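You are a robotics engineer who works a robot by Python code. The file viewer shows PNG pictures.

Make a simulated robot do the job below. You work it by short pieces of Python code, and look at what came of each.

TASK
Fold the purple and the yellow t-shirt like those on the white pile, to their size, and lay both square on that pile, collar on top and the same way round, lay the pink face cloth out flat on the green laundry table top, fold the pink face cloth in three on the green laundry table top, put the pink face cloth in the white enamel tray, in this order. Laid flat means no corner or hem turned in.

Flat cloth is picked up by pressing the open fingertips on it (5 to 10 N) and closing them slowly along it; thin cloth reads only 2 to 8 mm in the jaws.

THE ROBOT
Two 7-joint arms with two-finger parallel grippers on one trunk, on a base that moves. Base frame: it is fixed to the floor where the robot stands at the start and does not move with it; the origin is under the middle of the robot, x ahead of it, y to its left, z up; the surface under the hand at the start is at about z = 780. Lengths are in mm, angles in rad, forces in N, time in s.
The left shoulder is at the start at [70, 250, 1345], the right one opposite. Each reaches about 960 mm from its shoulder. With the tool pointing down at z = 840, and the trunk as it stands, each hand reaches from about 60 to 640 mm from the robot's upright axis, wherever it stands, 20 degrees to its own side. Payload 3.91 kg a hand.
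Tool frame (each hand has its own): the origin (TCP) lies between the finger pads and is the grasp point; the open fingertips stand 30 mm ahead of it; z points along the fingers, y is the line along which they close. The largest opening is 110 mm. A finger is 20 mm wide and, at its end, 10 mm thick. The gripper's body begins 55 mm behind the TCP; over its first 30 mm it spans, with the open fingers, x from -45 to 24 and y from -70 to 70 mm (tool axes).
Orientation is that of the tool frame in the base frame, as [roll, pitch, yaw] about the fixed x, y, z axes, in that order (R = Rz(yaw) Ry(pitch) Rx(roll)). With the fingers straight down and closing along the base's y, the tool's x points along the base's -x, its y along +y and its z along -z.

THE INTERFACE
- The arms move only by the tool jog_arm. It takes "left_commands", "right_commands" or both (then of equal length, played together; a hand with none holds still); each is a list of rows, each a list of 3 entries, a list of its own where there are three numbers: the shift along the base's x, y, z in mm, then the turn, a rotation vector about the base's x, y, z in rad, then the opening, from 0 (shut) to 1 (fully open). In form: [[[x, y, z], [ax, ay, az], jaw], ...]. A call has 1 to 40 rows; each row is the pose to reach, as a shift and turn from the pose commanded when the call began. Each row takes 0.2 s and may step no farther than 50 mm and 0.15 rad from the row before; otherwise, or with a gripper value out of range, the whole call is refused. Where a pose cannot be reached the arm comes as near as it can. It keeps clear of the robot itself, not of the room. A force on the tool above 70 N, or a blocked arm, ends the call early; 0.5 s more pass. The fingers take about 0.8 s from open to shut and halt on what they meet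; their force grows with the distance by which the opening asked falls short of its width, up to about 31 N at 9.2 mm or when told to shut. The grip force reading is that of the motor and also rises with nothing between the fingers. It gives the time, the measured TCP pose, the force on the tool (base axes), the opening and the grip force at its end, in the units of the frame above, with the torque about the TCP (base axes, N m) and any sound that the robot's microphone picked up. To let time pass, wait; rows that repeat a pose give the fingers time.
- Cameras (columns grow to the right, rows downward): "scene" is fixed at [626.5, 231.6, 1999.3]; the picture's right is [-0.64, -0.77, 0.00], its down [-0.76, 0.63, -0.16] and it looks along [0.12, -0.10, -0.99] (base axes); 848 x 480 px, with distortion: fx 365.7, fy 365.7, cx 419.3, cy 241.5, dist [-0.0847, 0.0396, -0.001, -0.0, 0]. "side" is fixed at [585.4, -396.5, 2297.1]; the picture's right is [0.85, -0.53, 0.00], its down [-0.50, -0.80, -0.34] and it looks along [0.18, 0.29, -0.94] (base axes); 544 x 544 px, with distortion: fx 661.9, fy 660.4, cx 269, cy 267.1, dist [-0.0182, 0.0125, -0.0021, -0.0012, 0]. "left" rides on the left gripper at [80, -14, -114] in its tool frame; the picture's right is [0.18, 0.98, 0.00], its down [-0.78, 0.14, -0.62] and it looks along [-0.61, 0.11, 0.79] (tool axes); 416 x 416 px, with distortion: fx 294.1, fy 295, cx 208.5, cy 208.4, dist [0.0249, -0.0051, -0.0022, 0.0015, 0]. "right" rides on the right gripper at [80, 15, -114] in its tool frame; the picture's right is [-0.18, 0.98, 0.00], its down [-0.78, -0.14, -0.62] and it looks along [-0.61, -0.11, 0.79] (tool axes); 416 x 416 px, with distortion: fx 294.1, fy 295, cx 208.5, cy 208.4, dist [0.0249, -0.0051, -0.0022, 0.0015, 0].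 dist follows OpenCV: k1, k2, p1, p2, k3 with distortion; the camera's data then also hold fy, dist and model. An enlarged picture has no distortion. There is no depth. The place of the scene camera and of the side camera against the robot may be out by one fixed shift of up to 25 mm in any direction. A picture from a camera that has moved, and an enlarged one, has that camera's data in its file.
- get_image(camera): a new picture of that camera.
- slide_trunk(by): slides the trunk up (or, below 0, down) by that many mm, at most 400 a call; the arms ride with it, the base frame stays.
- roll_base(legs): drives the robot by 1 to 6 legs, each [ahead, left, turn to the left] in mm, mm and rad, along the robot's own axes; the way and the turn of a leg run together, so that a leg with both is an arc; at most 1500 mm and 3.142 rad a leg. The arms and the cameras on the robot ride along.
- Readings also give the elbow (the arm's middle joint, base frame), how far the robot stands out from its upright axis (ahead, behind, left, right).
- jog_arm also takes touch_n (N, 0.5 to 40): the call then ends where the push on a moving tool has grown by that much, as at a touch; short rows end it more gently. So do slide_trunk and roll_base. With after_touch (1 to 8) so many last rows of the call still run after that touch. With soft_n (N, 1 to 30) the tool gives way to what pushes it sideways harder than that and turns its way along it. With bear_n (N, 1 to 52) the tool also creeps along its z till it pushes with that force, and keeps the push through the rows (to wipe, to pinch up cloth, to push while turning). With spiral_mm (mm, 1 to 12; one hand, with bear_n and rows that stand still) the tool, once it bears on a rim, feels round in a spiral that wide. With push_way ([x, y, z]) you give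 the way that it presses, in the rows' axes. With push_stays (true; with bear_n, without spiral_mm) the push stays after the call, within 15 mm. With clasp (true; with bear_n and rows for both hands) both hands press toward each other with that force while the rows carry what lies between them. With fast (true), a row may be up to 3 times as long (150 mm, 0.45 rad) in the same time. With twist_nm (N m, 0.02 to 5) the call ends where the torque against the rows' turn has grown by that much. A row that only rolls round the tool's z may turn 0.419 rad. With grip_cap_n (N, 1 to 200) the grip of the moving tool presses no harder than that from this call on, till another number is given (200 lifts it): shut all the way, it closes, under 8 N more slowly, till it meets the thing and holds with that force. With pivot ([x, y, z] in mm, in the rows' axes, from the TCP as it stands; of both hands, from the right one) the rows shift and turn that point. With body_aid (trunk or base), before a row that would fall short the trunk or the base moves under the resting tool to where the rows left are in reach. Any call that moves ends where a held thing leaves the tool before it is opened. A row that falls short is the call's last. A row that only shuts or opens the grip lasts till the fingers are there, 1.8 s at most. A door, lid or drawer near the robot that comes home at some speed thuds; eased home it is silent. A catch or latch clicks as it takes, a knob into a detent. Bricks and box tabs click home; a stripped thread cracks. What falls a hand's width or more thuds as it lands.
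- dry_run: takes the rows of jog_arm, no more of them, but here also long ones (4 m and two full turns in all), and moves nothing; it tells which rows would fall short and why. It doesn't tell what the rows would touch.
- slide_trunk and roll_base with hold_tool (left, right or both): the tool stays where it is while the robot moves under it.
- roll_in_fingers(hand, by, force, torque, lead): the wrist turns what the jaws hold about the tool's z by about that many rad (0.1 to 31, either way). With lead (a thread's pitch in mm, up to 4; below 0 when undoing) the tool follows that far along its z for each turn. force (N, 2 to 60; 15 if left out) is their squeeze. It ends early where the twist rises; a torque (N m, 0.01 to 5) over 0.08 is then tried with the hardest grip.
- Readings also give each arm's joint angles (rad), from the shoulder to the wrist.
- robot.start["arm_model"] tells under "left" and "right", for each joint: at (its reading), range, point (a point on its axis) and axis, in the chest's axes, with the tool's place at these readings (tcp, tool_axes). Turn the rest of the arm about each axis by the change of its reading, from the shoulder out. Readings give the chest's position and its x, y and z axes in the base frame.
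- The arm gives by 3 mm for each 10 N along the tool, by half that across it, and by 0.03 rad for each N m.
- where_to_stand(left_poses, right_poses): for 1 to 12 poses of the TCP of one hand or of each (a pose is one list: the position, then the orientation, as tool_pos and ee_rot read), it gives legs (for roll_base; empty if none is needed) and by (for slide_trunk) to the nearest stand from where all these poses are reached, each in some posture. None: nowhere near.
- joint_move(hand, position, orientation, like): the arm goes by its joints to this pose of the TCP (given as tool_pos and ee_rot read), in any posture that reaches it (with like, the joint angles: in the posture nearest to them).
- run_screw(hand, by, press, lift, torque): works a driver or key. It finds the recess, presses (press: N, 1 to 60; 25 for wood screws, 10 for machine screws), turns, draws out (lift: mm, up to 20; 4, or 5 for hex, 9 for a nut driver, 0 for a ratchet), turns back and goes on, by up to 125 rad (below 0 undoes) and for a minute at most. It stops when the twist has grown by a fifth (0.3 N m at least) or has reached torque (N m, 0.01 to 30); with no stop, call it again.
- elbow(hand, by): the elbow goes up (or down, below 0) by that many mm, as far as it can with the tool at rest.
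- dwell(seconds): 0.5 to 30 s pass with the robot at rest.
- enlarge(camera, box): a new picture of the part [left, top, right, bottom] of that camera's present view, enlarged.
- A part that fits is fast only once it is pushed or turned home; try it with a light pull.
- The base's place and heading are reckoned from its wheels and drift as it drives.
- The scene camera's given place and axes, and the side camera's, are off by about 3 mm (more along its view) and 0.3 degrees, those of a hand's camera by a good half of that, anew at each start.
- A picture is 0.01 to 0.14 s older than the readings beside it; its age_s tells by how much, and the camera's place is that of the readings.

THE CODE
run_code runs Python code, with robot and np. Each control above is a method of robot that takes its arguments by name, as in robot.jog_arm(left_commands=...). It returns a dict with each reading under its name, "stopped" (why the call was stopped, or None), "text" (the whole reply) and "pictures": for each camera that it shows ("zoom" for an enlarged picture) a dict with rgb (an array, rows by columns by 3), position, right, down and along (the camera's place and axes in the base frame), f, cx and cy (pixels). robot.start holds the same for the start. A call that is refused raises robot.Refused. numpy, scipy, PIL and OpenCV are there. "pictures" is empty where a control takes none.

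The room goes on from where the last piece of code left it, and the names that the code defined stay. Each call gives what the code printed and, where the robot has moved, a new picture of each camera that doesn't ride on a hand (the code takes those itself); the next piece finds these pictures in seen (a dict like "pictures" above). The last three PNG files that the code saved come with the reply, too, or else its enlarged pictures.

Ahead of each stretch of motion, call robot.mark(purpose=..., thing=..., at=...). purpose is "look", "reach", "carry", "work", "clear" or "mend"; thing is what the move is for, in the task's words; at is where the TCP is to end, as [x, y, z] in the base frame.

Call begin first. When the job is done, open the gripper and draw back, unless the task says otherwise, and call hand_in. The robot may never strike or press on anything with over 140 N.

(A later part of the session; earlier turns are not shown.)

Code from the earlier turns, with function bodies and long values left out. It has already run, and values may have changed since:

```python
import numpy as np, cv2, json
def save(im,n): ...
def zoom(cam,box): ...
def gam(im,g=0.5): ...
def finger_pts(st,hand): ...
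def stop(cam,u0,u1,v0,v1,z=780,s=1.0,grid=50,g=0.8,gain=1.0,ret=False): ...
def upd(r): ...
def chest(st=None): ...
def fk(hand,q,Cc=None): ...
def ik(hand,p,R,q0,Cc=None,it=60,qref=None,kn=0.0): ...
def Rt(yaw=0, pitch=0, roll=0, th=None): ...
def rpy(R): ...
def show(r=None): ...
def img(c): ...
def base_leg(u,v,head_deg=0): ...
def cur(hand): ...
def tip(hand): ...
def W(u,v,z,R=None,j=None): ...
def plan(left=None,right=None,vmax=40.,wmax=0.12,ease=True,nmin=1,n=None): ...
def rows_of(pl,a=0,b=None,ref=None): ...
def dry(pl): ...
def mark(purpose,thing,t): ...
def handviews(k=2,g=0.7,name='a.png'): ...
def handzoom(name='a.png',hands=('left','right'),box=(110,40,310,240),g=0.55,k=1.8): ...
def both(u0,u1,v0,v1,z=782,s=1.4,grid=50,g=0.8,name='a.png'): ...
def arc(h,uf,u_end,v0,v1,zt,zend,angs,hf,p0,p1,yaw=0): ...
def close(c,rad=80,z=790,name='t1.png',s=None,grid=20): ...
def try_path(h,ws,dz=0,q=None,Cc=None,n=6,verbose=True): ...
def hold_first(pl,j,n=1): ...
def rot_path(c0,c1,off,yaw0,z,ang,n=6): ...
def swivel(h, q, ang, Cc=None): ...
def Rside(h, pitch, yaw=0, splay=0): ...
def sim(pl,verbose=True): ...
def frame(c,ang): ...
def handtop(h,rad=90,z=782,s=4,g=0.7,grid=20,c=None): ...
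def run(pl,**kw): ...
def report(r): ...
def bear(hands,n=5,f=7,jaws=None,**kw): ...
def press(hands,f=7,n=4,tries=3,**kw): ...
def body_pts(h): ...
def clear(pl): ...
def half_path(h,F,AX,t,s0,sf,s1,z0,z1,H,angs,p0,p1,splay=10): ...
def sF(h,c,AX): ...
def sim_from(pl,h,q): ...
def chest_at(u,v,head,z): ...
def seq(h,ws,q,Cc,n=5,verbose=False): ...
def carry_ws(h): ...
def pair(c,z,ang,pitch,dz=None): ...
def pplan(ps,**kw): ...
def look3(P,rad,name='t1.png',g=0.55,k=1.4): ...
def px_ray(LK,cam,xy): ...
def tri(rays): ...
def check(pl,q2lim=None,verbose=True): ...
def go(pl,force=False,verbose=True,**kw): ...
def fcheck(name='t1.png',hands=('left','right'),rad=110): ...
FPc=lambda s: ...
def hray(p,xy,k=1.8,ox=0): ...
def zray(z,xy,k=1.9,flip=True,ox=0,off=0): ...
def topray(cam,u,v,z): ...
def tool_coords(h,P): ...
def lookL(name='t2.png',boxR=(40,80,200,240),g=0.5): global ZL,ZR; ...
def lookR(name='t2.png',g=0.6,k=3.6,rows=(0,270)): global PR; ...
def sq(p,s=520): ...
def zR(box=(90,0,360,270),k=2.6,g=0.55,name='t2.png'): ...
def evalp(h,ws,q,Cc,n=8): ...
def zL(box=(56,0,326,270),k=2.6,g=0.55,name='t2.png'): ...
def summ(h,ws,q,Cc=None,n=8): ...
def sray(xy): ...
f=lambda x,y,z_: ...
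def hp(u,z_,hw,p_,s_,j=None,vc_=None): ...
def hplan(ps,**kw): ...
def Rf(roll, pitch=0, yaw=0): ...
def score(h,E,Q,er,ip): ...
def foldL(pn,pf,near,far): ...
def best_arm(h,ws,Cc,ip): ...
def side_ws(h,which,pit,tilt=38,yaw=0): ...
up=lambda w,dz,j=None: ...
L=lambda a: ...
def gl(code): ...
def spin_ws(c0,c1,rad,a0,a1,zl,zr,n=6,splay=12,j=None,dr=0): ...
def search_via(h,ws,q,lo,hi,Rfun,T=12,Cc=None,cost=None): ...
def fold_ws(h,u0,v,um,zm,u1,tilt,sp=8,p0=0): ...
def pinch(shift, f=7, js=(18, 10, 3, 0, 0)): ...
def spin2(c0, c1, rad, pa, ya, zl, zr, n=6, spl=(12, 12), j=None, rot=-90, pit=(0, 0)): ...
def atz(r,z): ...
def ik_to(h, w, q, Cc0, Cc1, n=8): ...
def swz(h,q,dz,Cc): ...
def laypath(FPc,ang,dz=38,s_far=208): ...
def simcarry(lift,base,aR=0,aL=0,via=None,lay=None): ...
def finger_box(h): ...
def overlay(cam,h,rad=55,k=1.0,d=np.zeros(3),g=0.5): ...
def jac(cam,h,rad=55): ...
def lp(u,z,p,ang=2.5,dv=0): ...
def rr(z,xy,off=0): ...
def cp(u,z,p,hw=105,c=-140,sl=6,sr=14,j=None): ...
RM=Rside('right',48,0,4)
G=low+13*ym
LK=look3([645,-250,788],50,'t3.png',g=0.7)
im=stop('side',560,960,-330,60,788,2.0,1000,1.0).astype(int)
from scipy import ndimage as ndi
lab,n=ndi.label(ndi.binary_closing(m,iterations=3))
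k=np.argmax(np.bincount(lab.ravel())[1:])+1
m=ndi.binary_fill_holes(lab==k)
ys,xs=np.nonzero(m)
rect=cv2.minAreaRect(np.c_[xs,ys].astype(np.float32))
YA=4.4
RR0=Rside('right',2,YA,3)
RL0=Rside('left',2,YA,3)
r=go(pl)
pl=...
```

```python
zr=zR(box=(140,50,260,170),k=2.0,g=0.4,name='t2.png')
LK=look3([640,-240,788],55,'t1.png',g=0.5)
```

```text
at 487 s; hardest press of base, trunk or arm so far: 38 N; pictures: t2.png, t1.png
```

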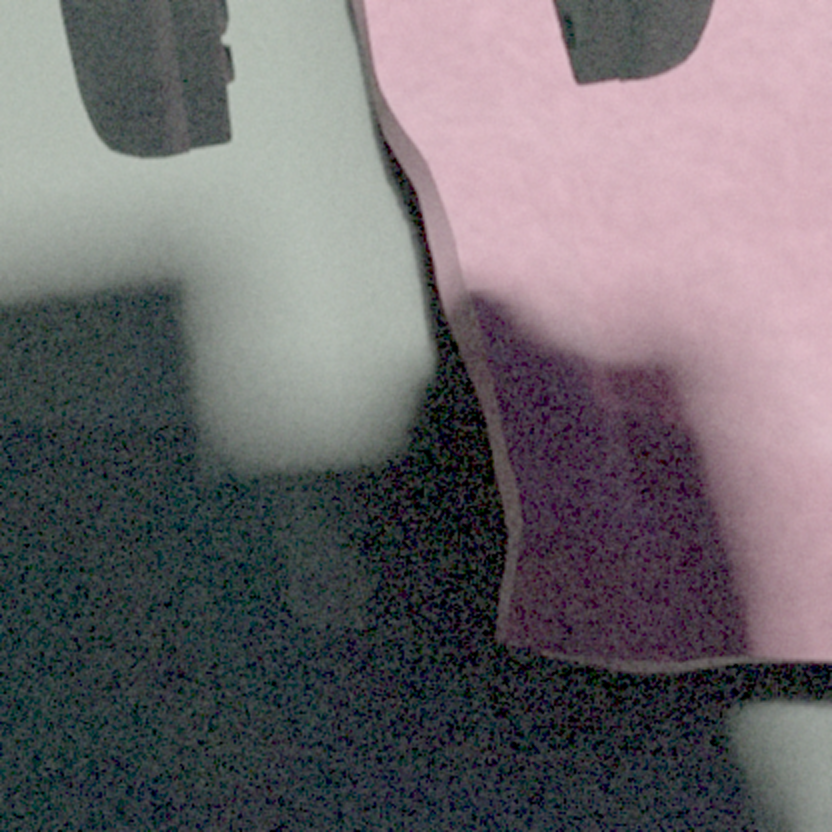

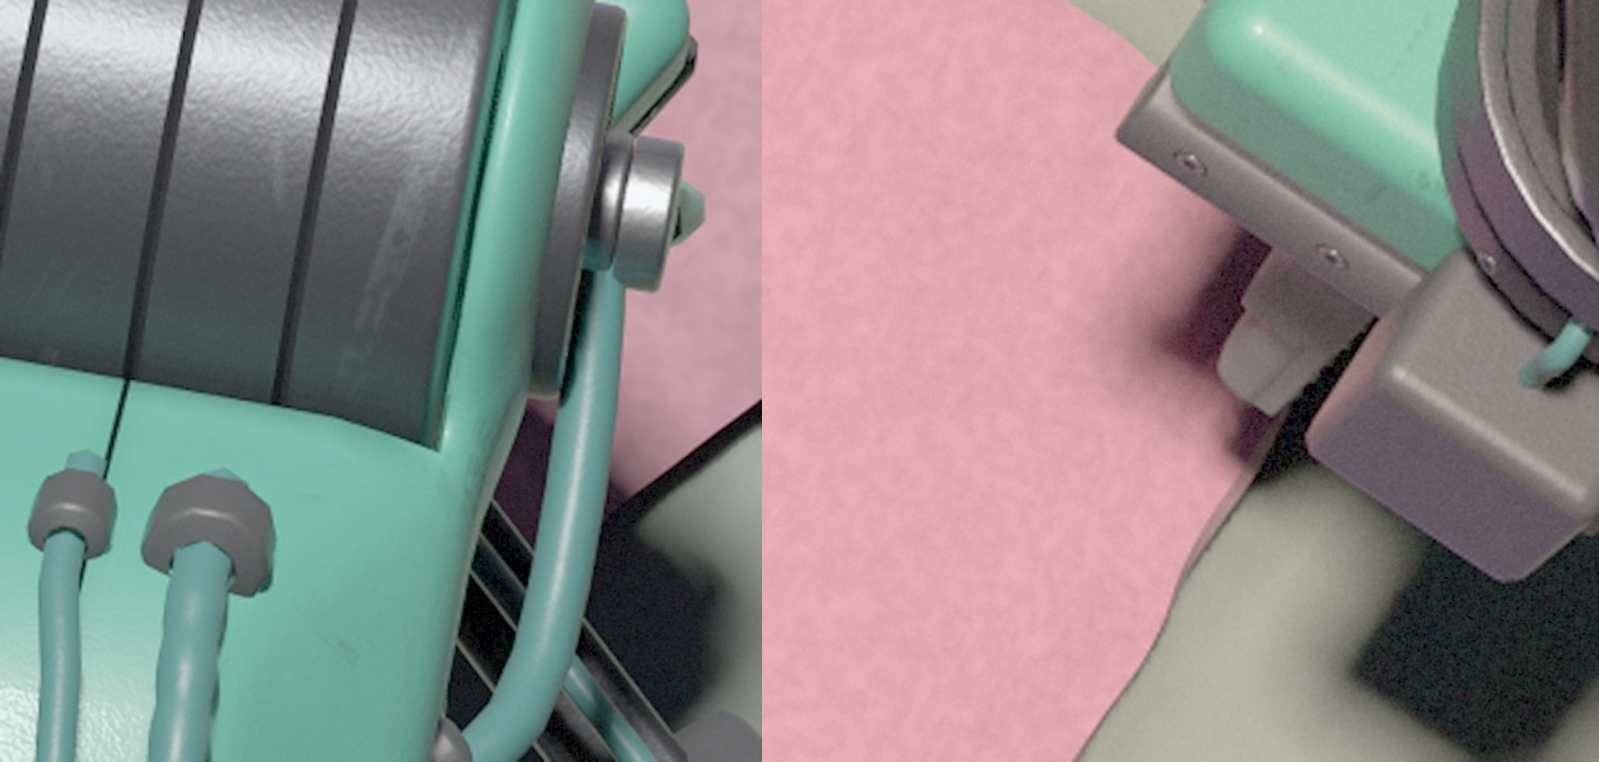

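```python
r=upd(robot.dwell(seconds=2.5)); report(r)
mark('reach','pink face cloth',[642,-243,783])
RL0=Rside('left',0,YA,3); RR0=Rside('right',0,YA,5)
pl=plan(left=[W(619,-42,820,RL0,26),W(619,-42,791,RL0,26)],right=[W(640,-243,815,RR0,26),W(641,-243,786,RR0,26)],vmax=16)
r=go(pl,verbose=False)
if r is not None:
    press(['left','right'],7); show()
    pinch({'left':(10.5,0.8),'right':(10.5,0.8)}); show()
handzoom('t1.png',g=0.45)
both(560,960,-330,60,785,2.0,20,0.8,'t2.png')
```

```text
dry: every row is in reach
L tip [618.6 -42.4 791.1] z [ 0.01 -0.05 -1.  ] y [1.   0.08 0.01] w 25.1 F [-0.4 -0.3  0. ] g 0.0 elb [ 356.  216. 1107.] q [-0.12  0.25 -0.77  1.62  0.13 -1.32 -0.74]
R tip [ 641.4 -242.1  785.9] z [-0.01  0.09 -1.  ] y [-1.   -0.08  0.  ] w 25.3 F [-0.3  0.7  0. ] g 0.1 elb [ 345. -458. 1109.] q [-0.16  0.25 -0.57  1.61  0.2  -1.3  -1.08]
t 491.2 base [ 318. -120.] 0.4 chest z 1496.3 stopped None
L tip [619.2 -42.1 785.7] z [ 0.01 -0.05 -1.  ] y [1.   0.08 0.01] w 25.1 F [-0.1  0.6  7.1] g 0.1 elb [ 357.  214. 1107.] q [-0.11  0.25 -0.77  1.6   0.13 -1.3  -0.74]
R tip [ 641.2 -242.6  782.2] z [-0.    0.09 -1.  ] y [-1.   -0.08 -0.  ] w 25.3 F [ 0.  -0.4  7.7] g 0.1 elb [ 345. -457. 1109.] q [-0.16  0.25 -0.57  1.6   0.2  -1.29 -1.08]
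t 492.4 base [ 318. -120.] 0.4 chest z 1496.6 stopped None
L tip [628.7 -42.2 786. ] z [ 0.   -0.06 -1.  ] y [ 1.    0.08 -0.  ] w 4.1 F [-1.7 -1.2  7.2] g 30.8 elb [ 365.  212. 1105.] q [-0.09  0.24 -0.76  1.59  0.16 -1.31 -0.75]
R tip [ 650.4 -241.6  782.7] z [-0.01  0.09 -1.  ] y [-1.   -0.08  0.  ] w 5.3 F [-2.1  0.2  6.7] g 7.9 elb [ 354. -455. 1107.] q [-0.14  0.24 -0.57  1.58  0.21 -1.29 -1.08]
t 498.4 base [ 318. -120.] 0.4 chest z 1496.5 stopped None
at 498 s; hardest press of base, trunk or arm so far: 38 N; pictures: scene, side, t1.png, t2.png
```

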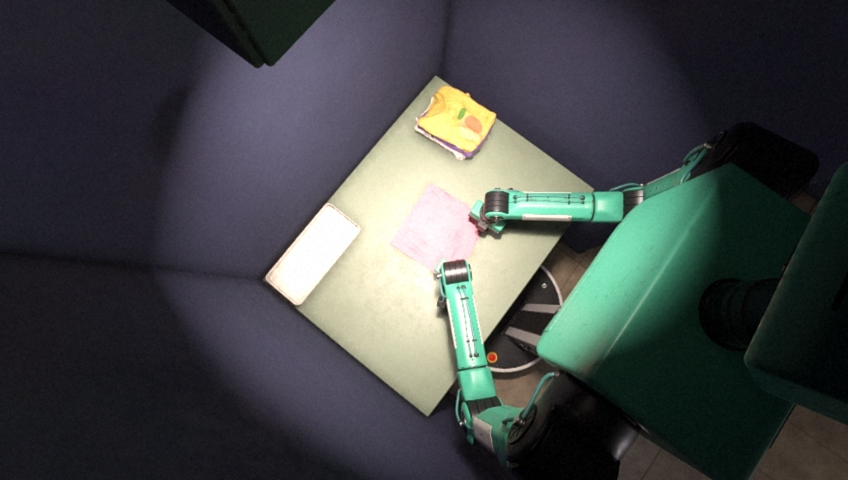

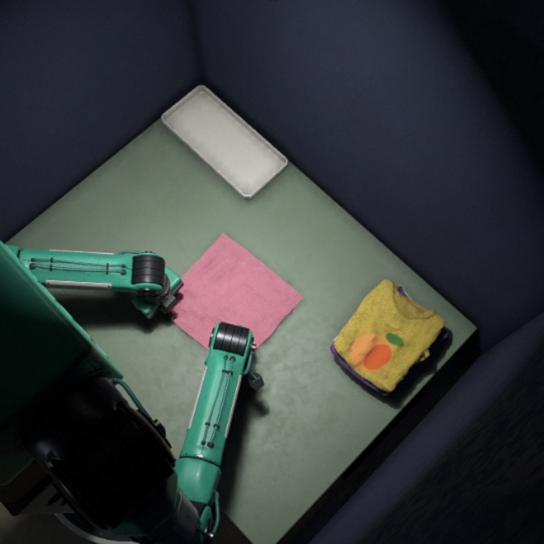

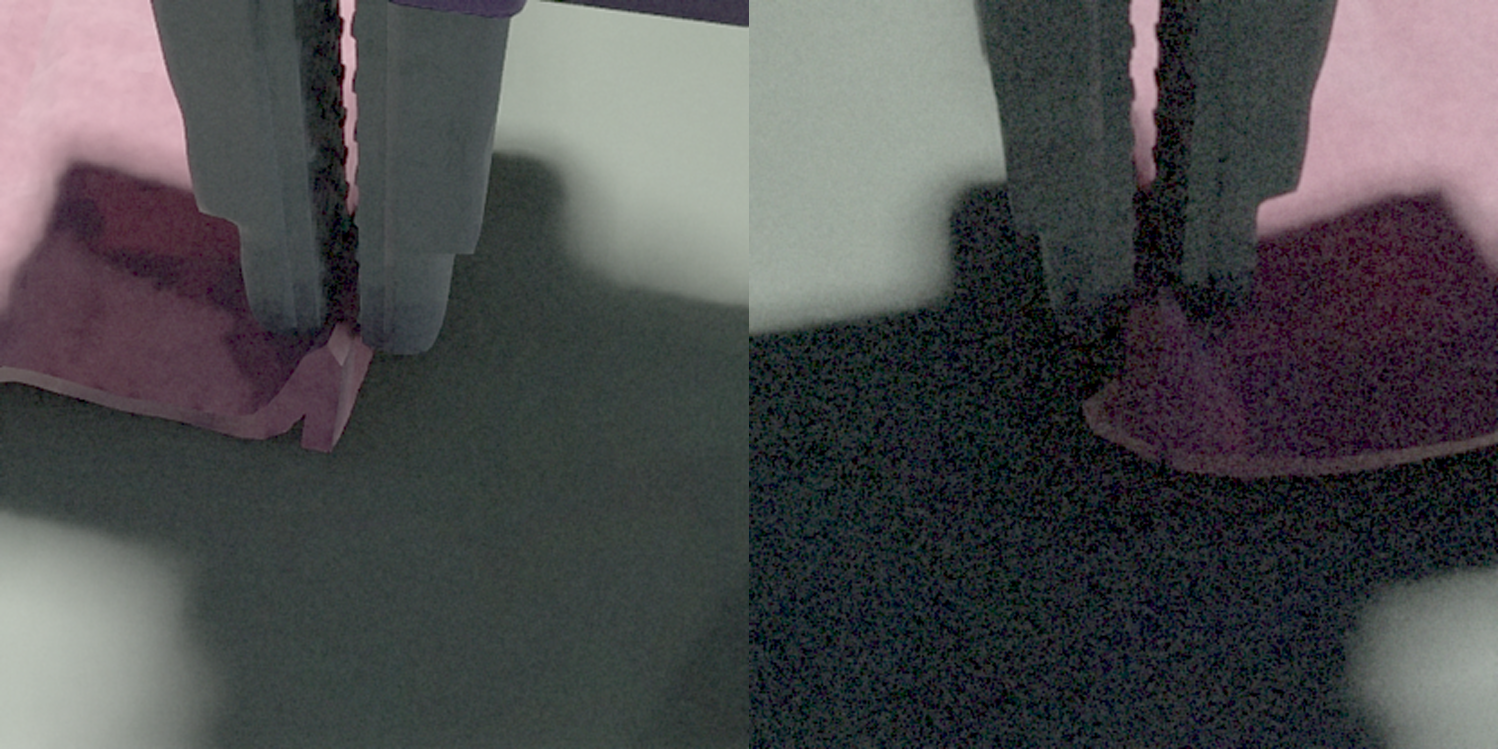

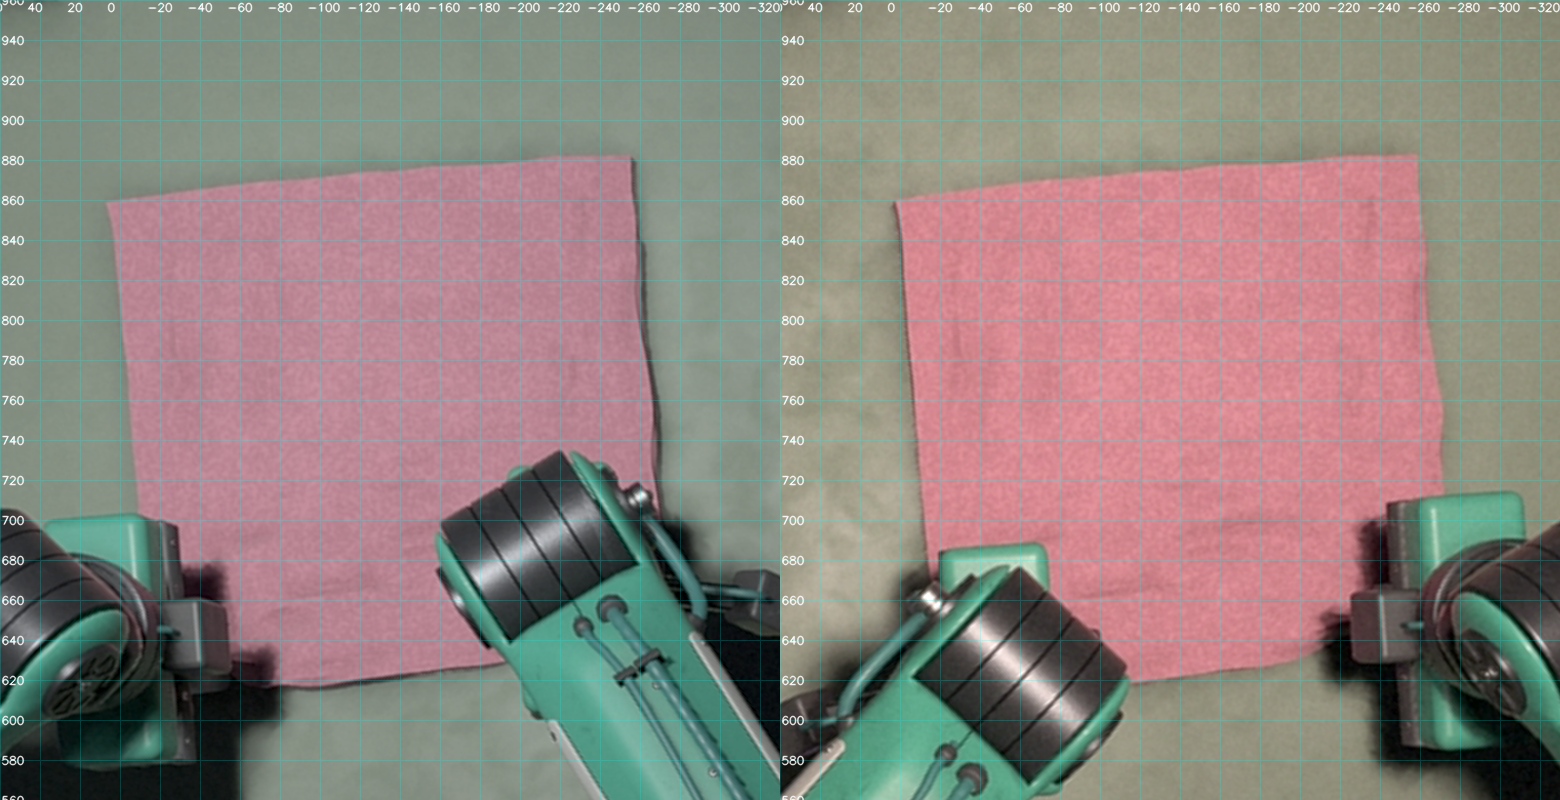

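```python
show()
both(560,920,-310,60,z=783,s=2.0,grid=20,g=0.8,name='t1.png')
handviews(1.8,0.7,'t2.png')
```

```text
L tip [628.7 -42.2 786. ] z [ 0.   -0.06 -1.  ] y [ 1.    0.08 -0.  ] w 4.1 F [-1.7 -1.2  7.2] g 30.8 elb [ 365.  212. 1105.] q [-0.09  0.24 -0.76  1.59  0.16 -1.31 -0.75]
R tip [ 650.4 -241.6  782.7] z [-0.01  0.09 -1.  ] y [-1.   -0.08  0.  ] w 5.3 F [-2.1  0.2  6.7] g 7.9 elb [ 354. -455. 1107.] q [-0.14  0.24 -0.57  1.58  0.21 -1.29 -1.08]
t 498.4 base [ 318. -120.] 0.4 chest z 1496.5 stopped None
at 498 s; hardest press of base, trunk or arm so far: 38 N; pictures: t1.png, t2.png
```

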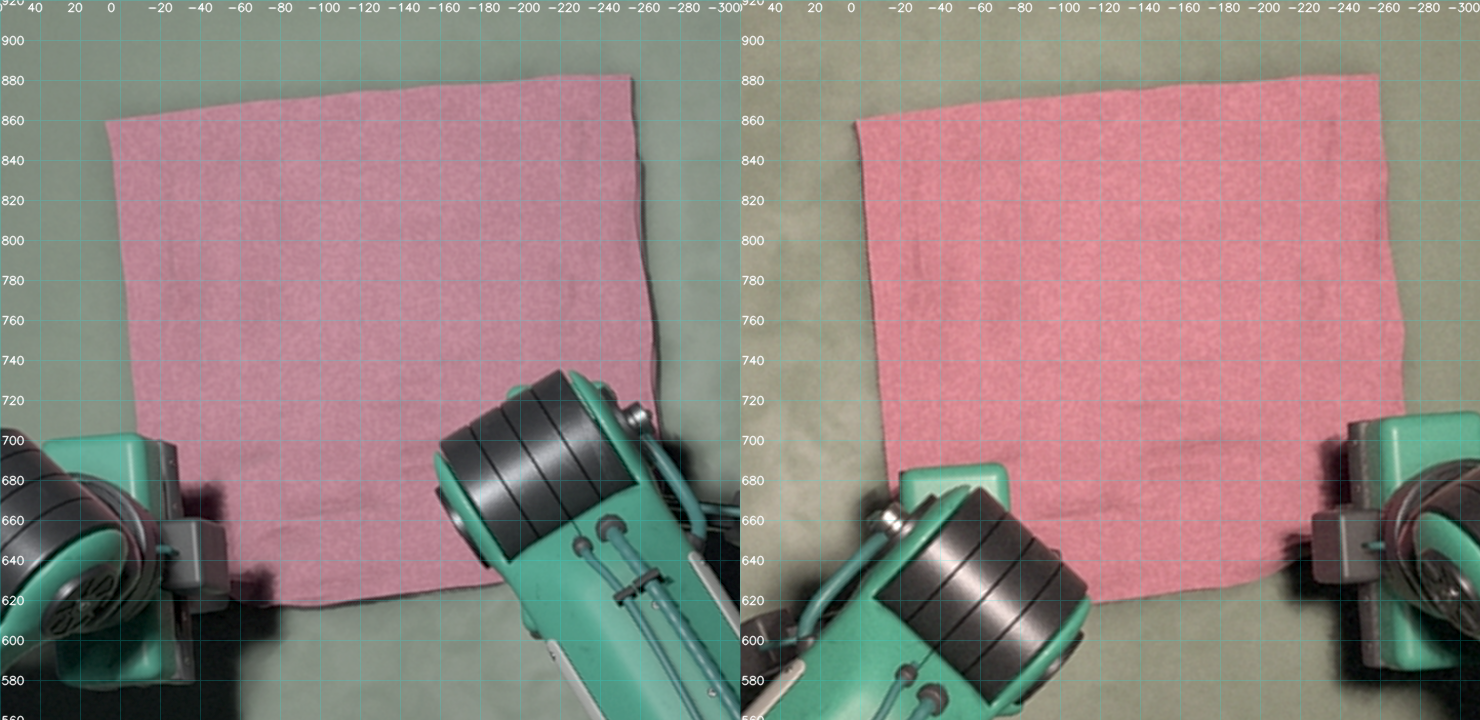

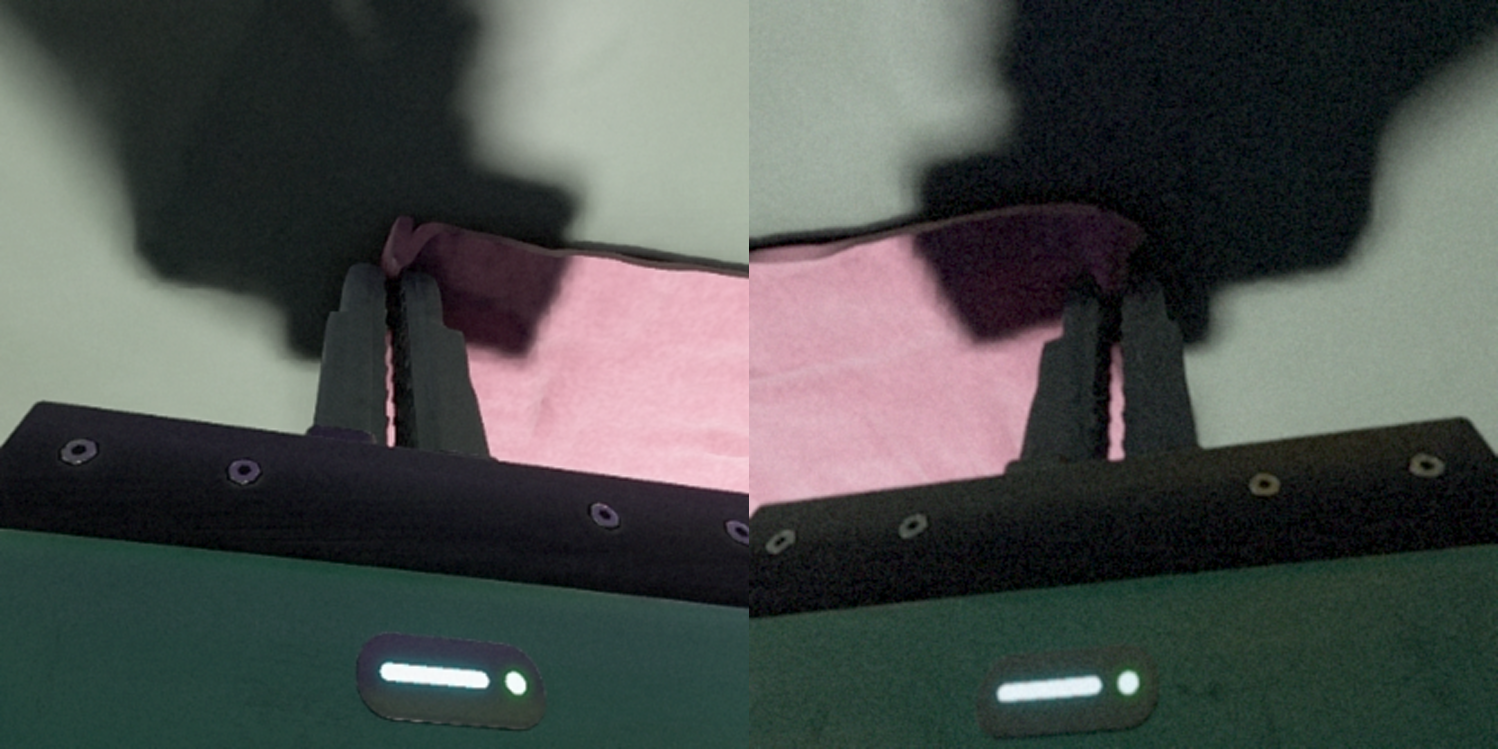

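```python
PA=5.0
FP=frame((611.5,-148),PA)
def st_(p):
    a=np.array([np.cos(np.radians(PA)),np.sin(np.radians(PA))]); n=np.array([-a[1],a[0]]); d=np.array(p[:2])-np.array([611.5,-148]); return np.array([d@a,d@n])
sL,tL=st_(tip('left')); sR,tR=st_(tip('right')); print(sL,tL,sR,tR)
def fold1(k):
    # (s, height over contact, pitch)
    K=[(31,22,-3),(52,44,-9),(84,52,-17),(112,42,-24),(128,28,-28)][:k]
    l=[W(*FP(s-2,tL+min(2,i*0.6)),786+z,Rside('left',p,PA,3+i*1.2),0) for i,(s,z,p) in enumerate(K)]
    r=[W(*FP(s+(3-i*1.2),tR-min(2,i*0.6)),781+z,Rside('right',p,PA,5+i*0.8),0) for i,(s,z,p) in enumerate(K)]
    return l,r
l,r=fold1(5)
pl=plan(left=l,right=r,vmax=16,wmax=0.06)
print(len(pl['left'][0])); print(check(pl)); print(dry(pl))
print([w[0].round() for w in l],[w[0].round() for w in r])
```

```text
26.370689016615856 103.87289451406129 30.60343172434888 -96.63044295807573
12
 sim left n 12 err [0.01 0.  ] elbow v 164.0 213.0 z 1104.0 wrist u< 824.0 v -29.0 7.0 q2min 0.11 q4min 1.14 |q6| 1.34 1.68 qend [ 0.27  0.11 -0.58  1.14  0.62 -1.67 -1.01]
 sim right n 12 err [0.01 0.  ] elbow v -456.0 -392.0 z 1104.0 wrist u< 848.0 v -262.0 -258.0 q2min 0.08 q4min 1.06 |q6| 1.32 1.73 qend [ 0.3   0.08 -0.49  1.06  0.5  -1.72 -1.24]
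  arms min axis distance 216.0
  body left zmin 853.0 u< 897.0 v -88.0 91.0 []
  body right zmin 847.0 u< 921.0 v -354.0 -194.0 []
True
 dry: every row is in reach
every row is in reach
[array([631., -42., 808.]), array([652., -40., 830.]), array([684., -36., 838.]), array([712., -33., 828.]), array([728., -32., 814.])] [array([ 654., -241.,  803.]), array([ 674., -240.,  825.]), array([ 704., -238.,  833.]), array([ 731., -236.,  823.]), array([ 746., -235.,  809.])]
at 498 s; hardest press of base, trunk or arm so far: 38 N; pictures: scene, side
```

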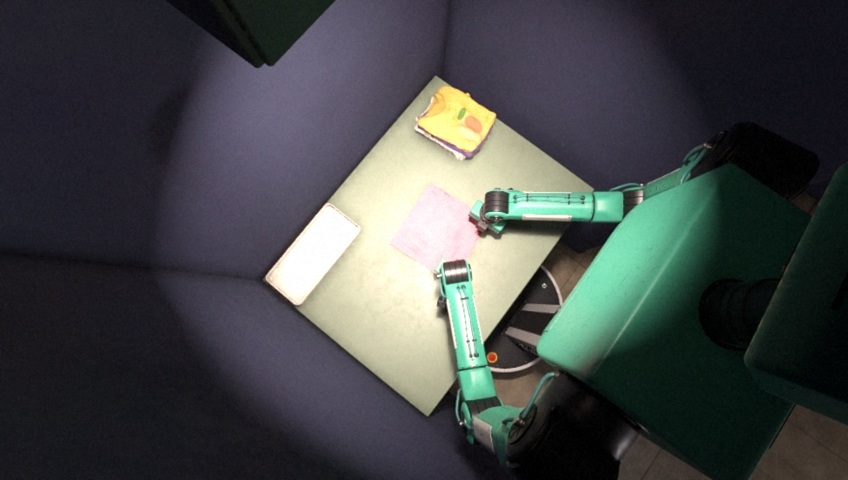

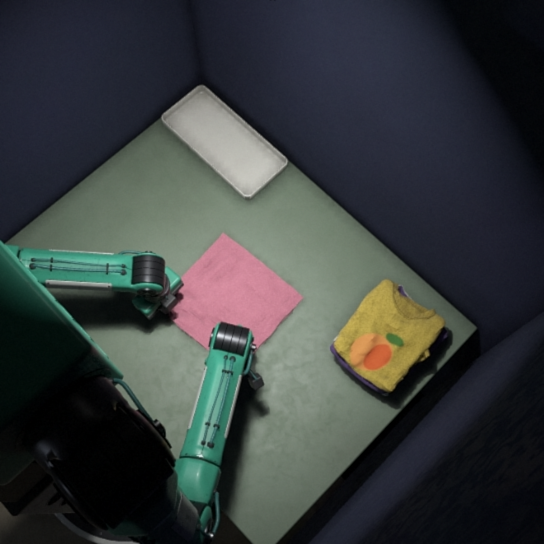

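```python
mark('work','pink face cloth',l[-1][0])
go(pl,verbose=False)
both(560,920,-310,60,z=785,s=2.0,grid=20,g=0.8,name='t1.png')
handviews(1.8,0.7,'t2.png')
```

```text
dry: every row is in reach
L tip [728.6 -31.1 812.1] z [-0.45 -0.17 -0.88] y [ 0.88  0.07 -0.46] w 3.9 F [ 0.  -1.2 -0.2] g 30.9 elb [ 508.  168. 1117.] q [ 0.27  0.12 -0.59  1.16  0.62 -1.66 -1.  ]
R tip [ 746.9 -235.2  805.9] z [-0.47  0.1  -0.87] y [-0.88 -0.08  0.47] w 5.1 F [-0.5  1.1 -0.1] g 7.2 elb [ 525. -394. 1120.] q [ 0.3   0.09 -0.5   1.06  0.51 -1.71 -1.24]
t 501.2 base [ 318. -120.] 0.4 chest z 1496.4 stopped None
at 501 s; hardest press of base, trunk or arm so far: 38 N; pictures: scene, side, t1.png, t2.png
```

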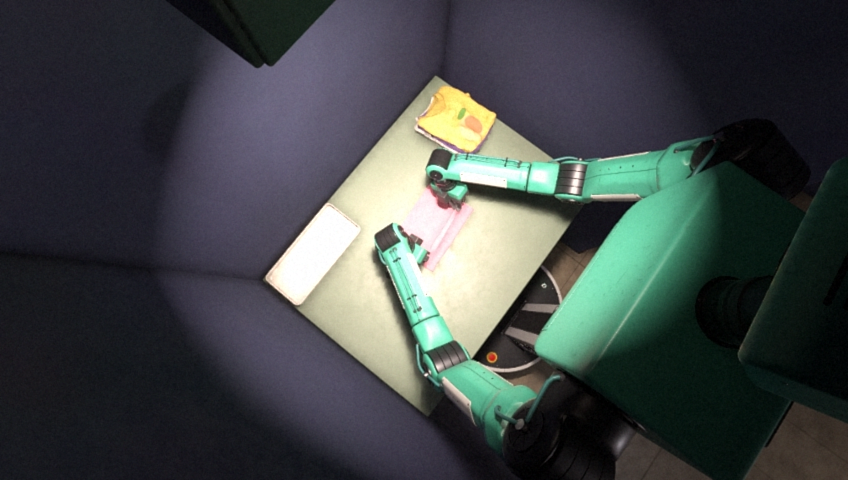

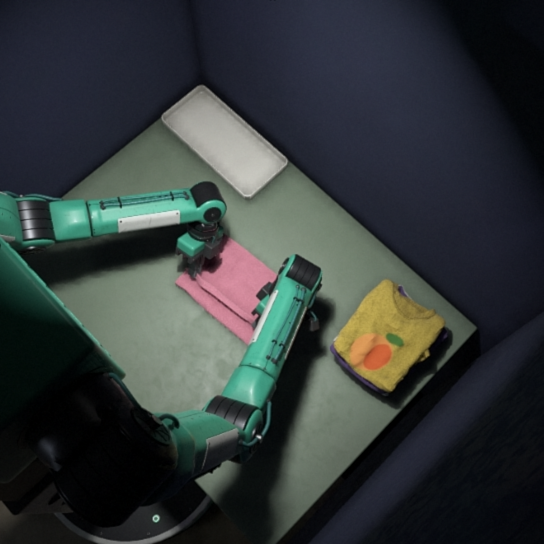

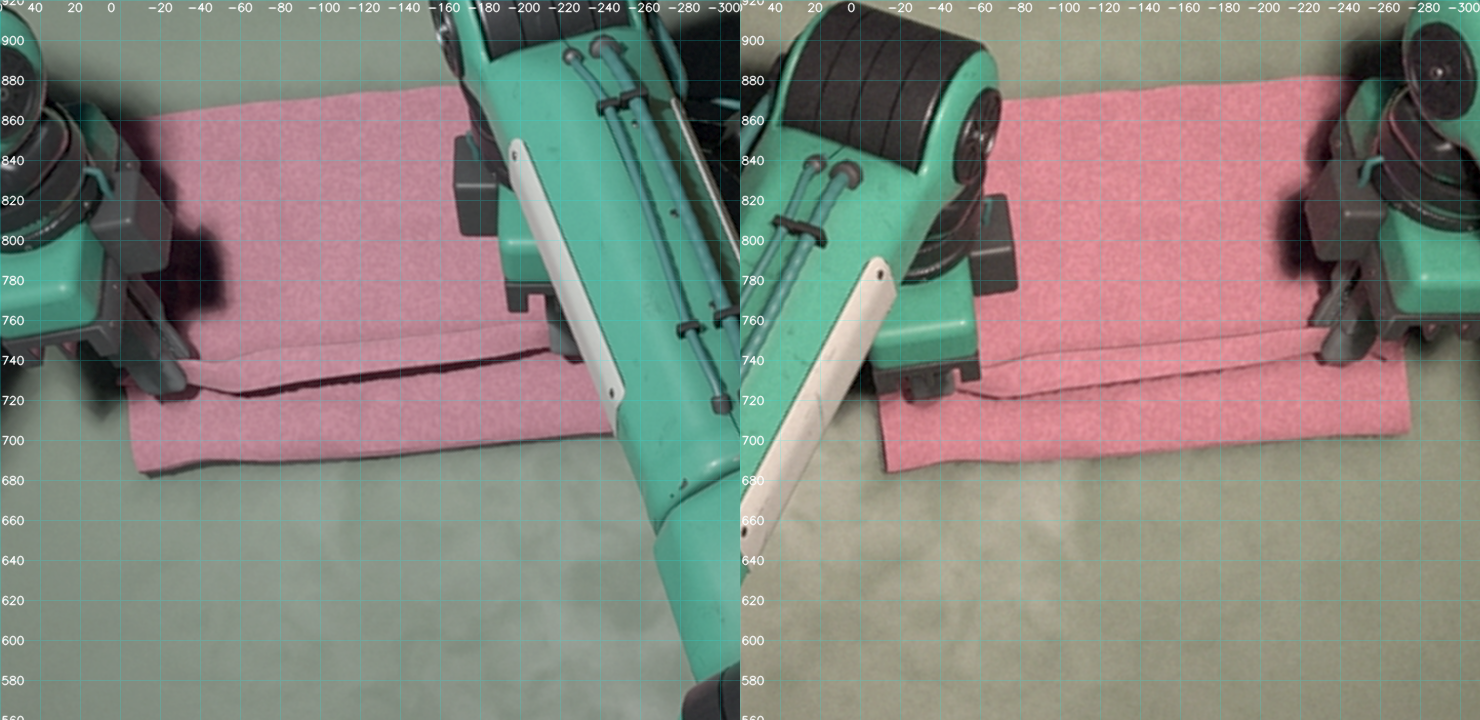

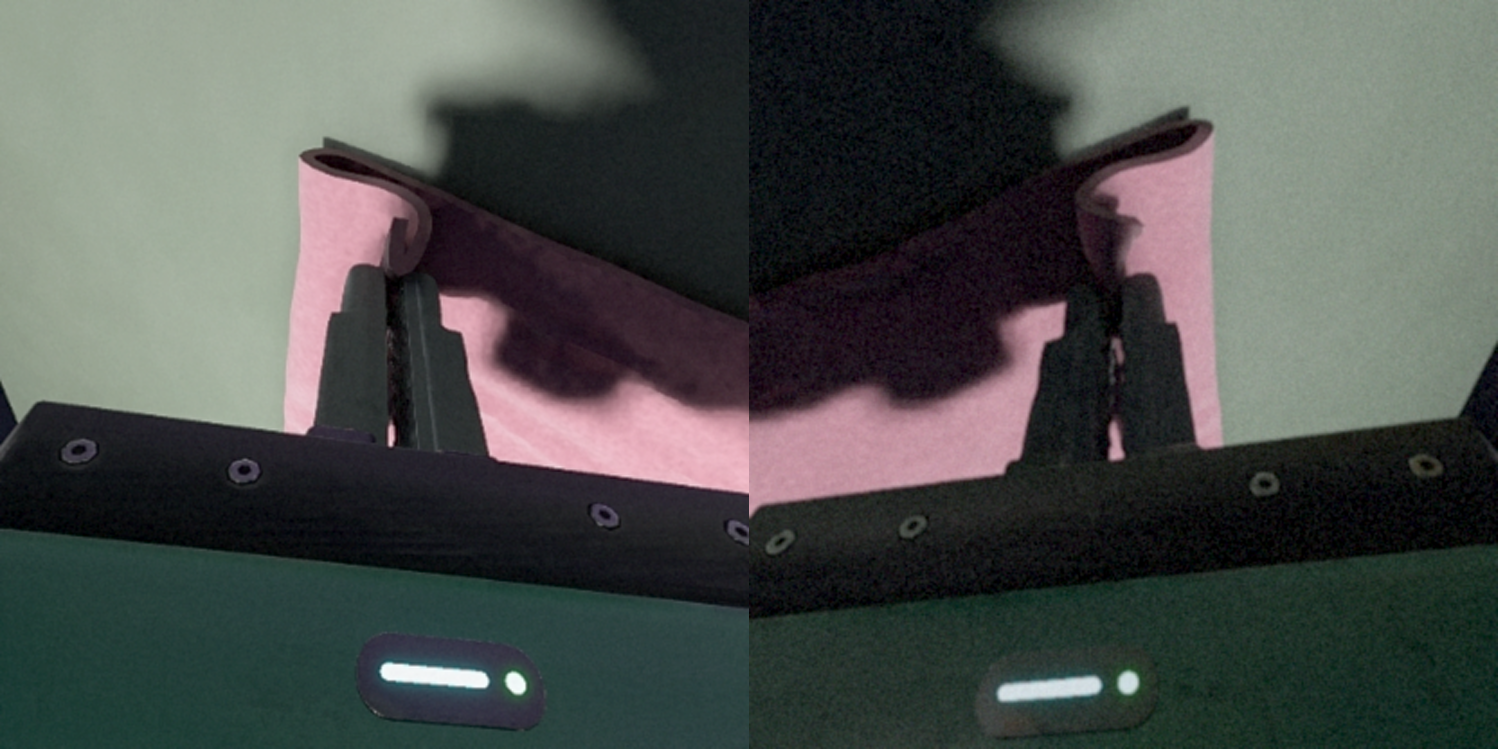

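```python
zl=zoom('left',[140,50,280,190]); zr=zoom('right',[140,50,280,190])
save(np.hstack([cv2.resize(gam(z['rgb'],0.5),(780,780),interpolation=cv2.INTER_CUBIC) for z in (zl,zr)]),'t1.png')
lk=look3([738,-130,800],130,'t2.png',g=0.7)
```

```text
at 501 s; hardest press of base, trunk or arm so far: 38 N; pictures: t1.png, t2.png
```

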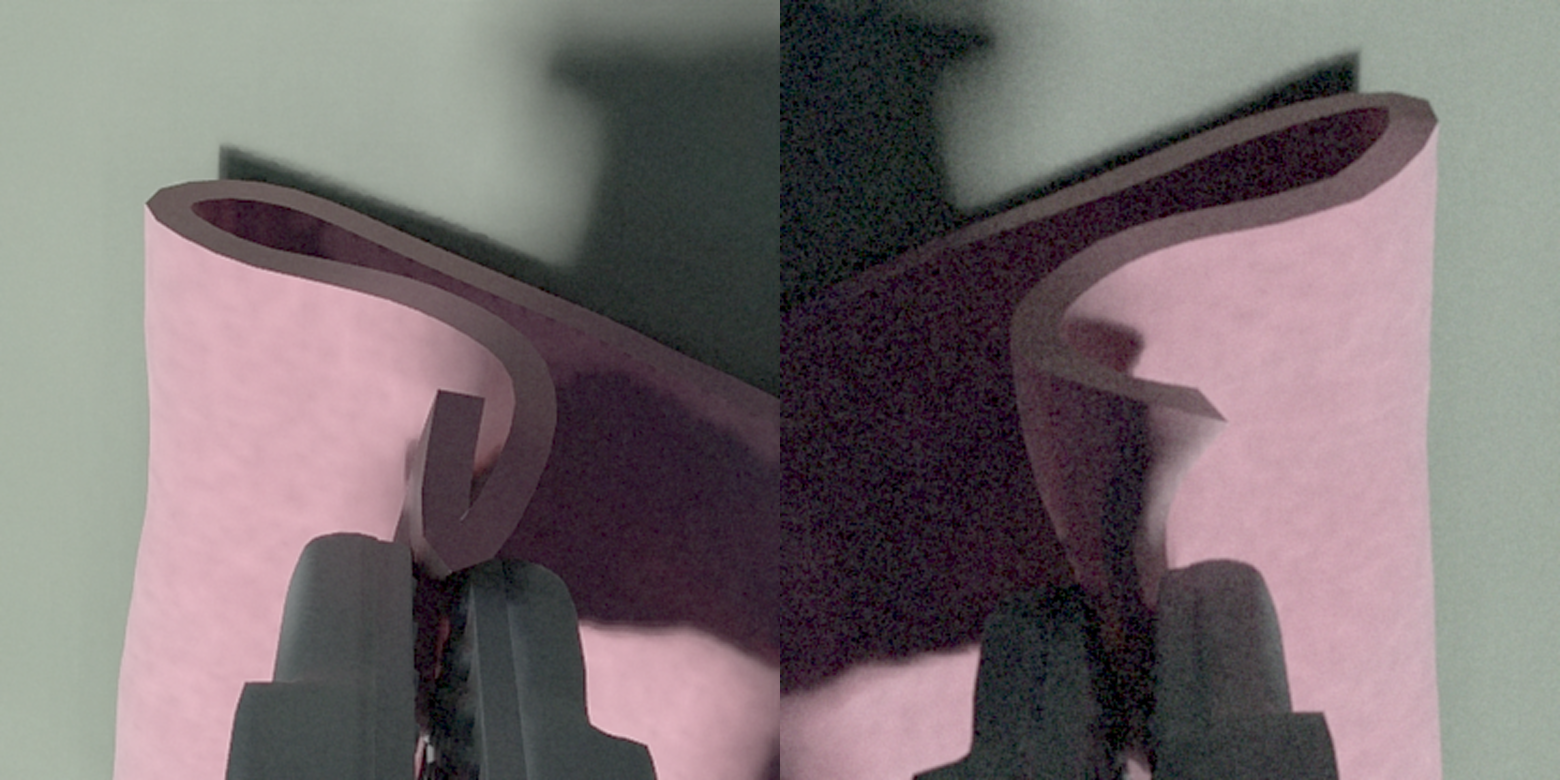

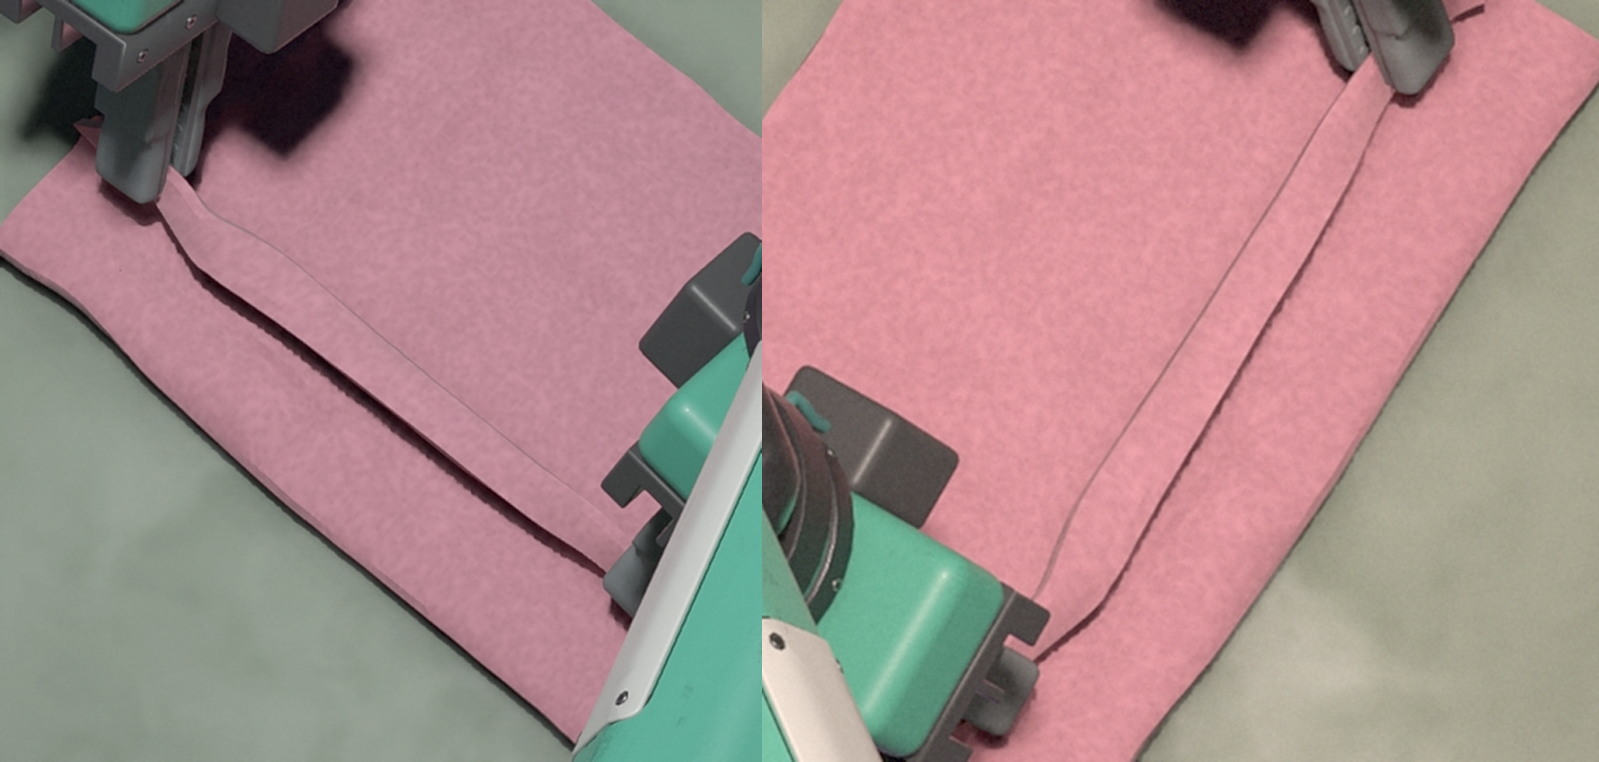

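```python
l=[W(*FP(134,tL+2),807,Rside('left',-29,PA,8),0),W(*FP(139,tL+2.5),799,Rside('left',-30,PA,8),0)]
r=[W(*FP(134.5,tR-2),801,Rside('right',-29,PA,8),0),W(*FP(140,tR-2.5),793,Rside('right',-30,PA,8),0)]
pl=plan(left=l,right=r,vmax=8,wmax=0.06)
mark('work','pink face cloth',l[-1][0])
go(pl,verbose=False)
both(640,920,-310,60,z=787,s=2.0,grid=20,g=0.8,name='t1.png')
zl=zoom('left',[130,50,290,210]); zr=zoom('right',[126,50,286,210])
save(np.hstack([cv2.resize(gam(z['rgb'],0.5),(780,780),interpolation=cv2.INTER_CUBIC) for z in (zl,zr)]),'t2.png')
lk=look3([745,-130,795],130,'t3.png',g=0.7)
```

```text
dry: every row is in reach
L tip [741.  -29.7 798.4] z [-0.48 -0.18 -0.86] y [ 0.86  0.08 -0.5 ] w 3.9 F [-0.1 -1.2  0.3] g 31.4 elb [ 529.  156. 1123.] q [ 0.32  0.09 -0.58  1.02  0.64 -1.64 -1.04]
R tip [ 759.8 -234.2  793. ] z [-0.51  0.09 -0.86] y [-0.86 -0.07  0.5 ] w 5.1 F [-0.5  1.8 -0.2] g 7.8 elb [ 551. -379. 1130.] q [ 0.37  0.05 -0.51  0.91  0.52 -1.68 -1.26]
t 502.2 base [ 318. -120.] 0.4 chest z 1496.4 stopped None
at 502 s; hardest press of base, trunk or arm so far: 38 N; pictures: scene, side, t1.png, t2.png, t3.png
```

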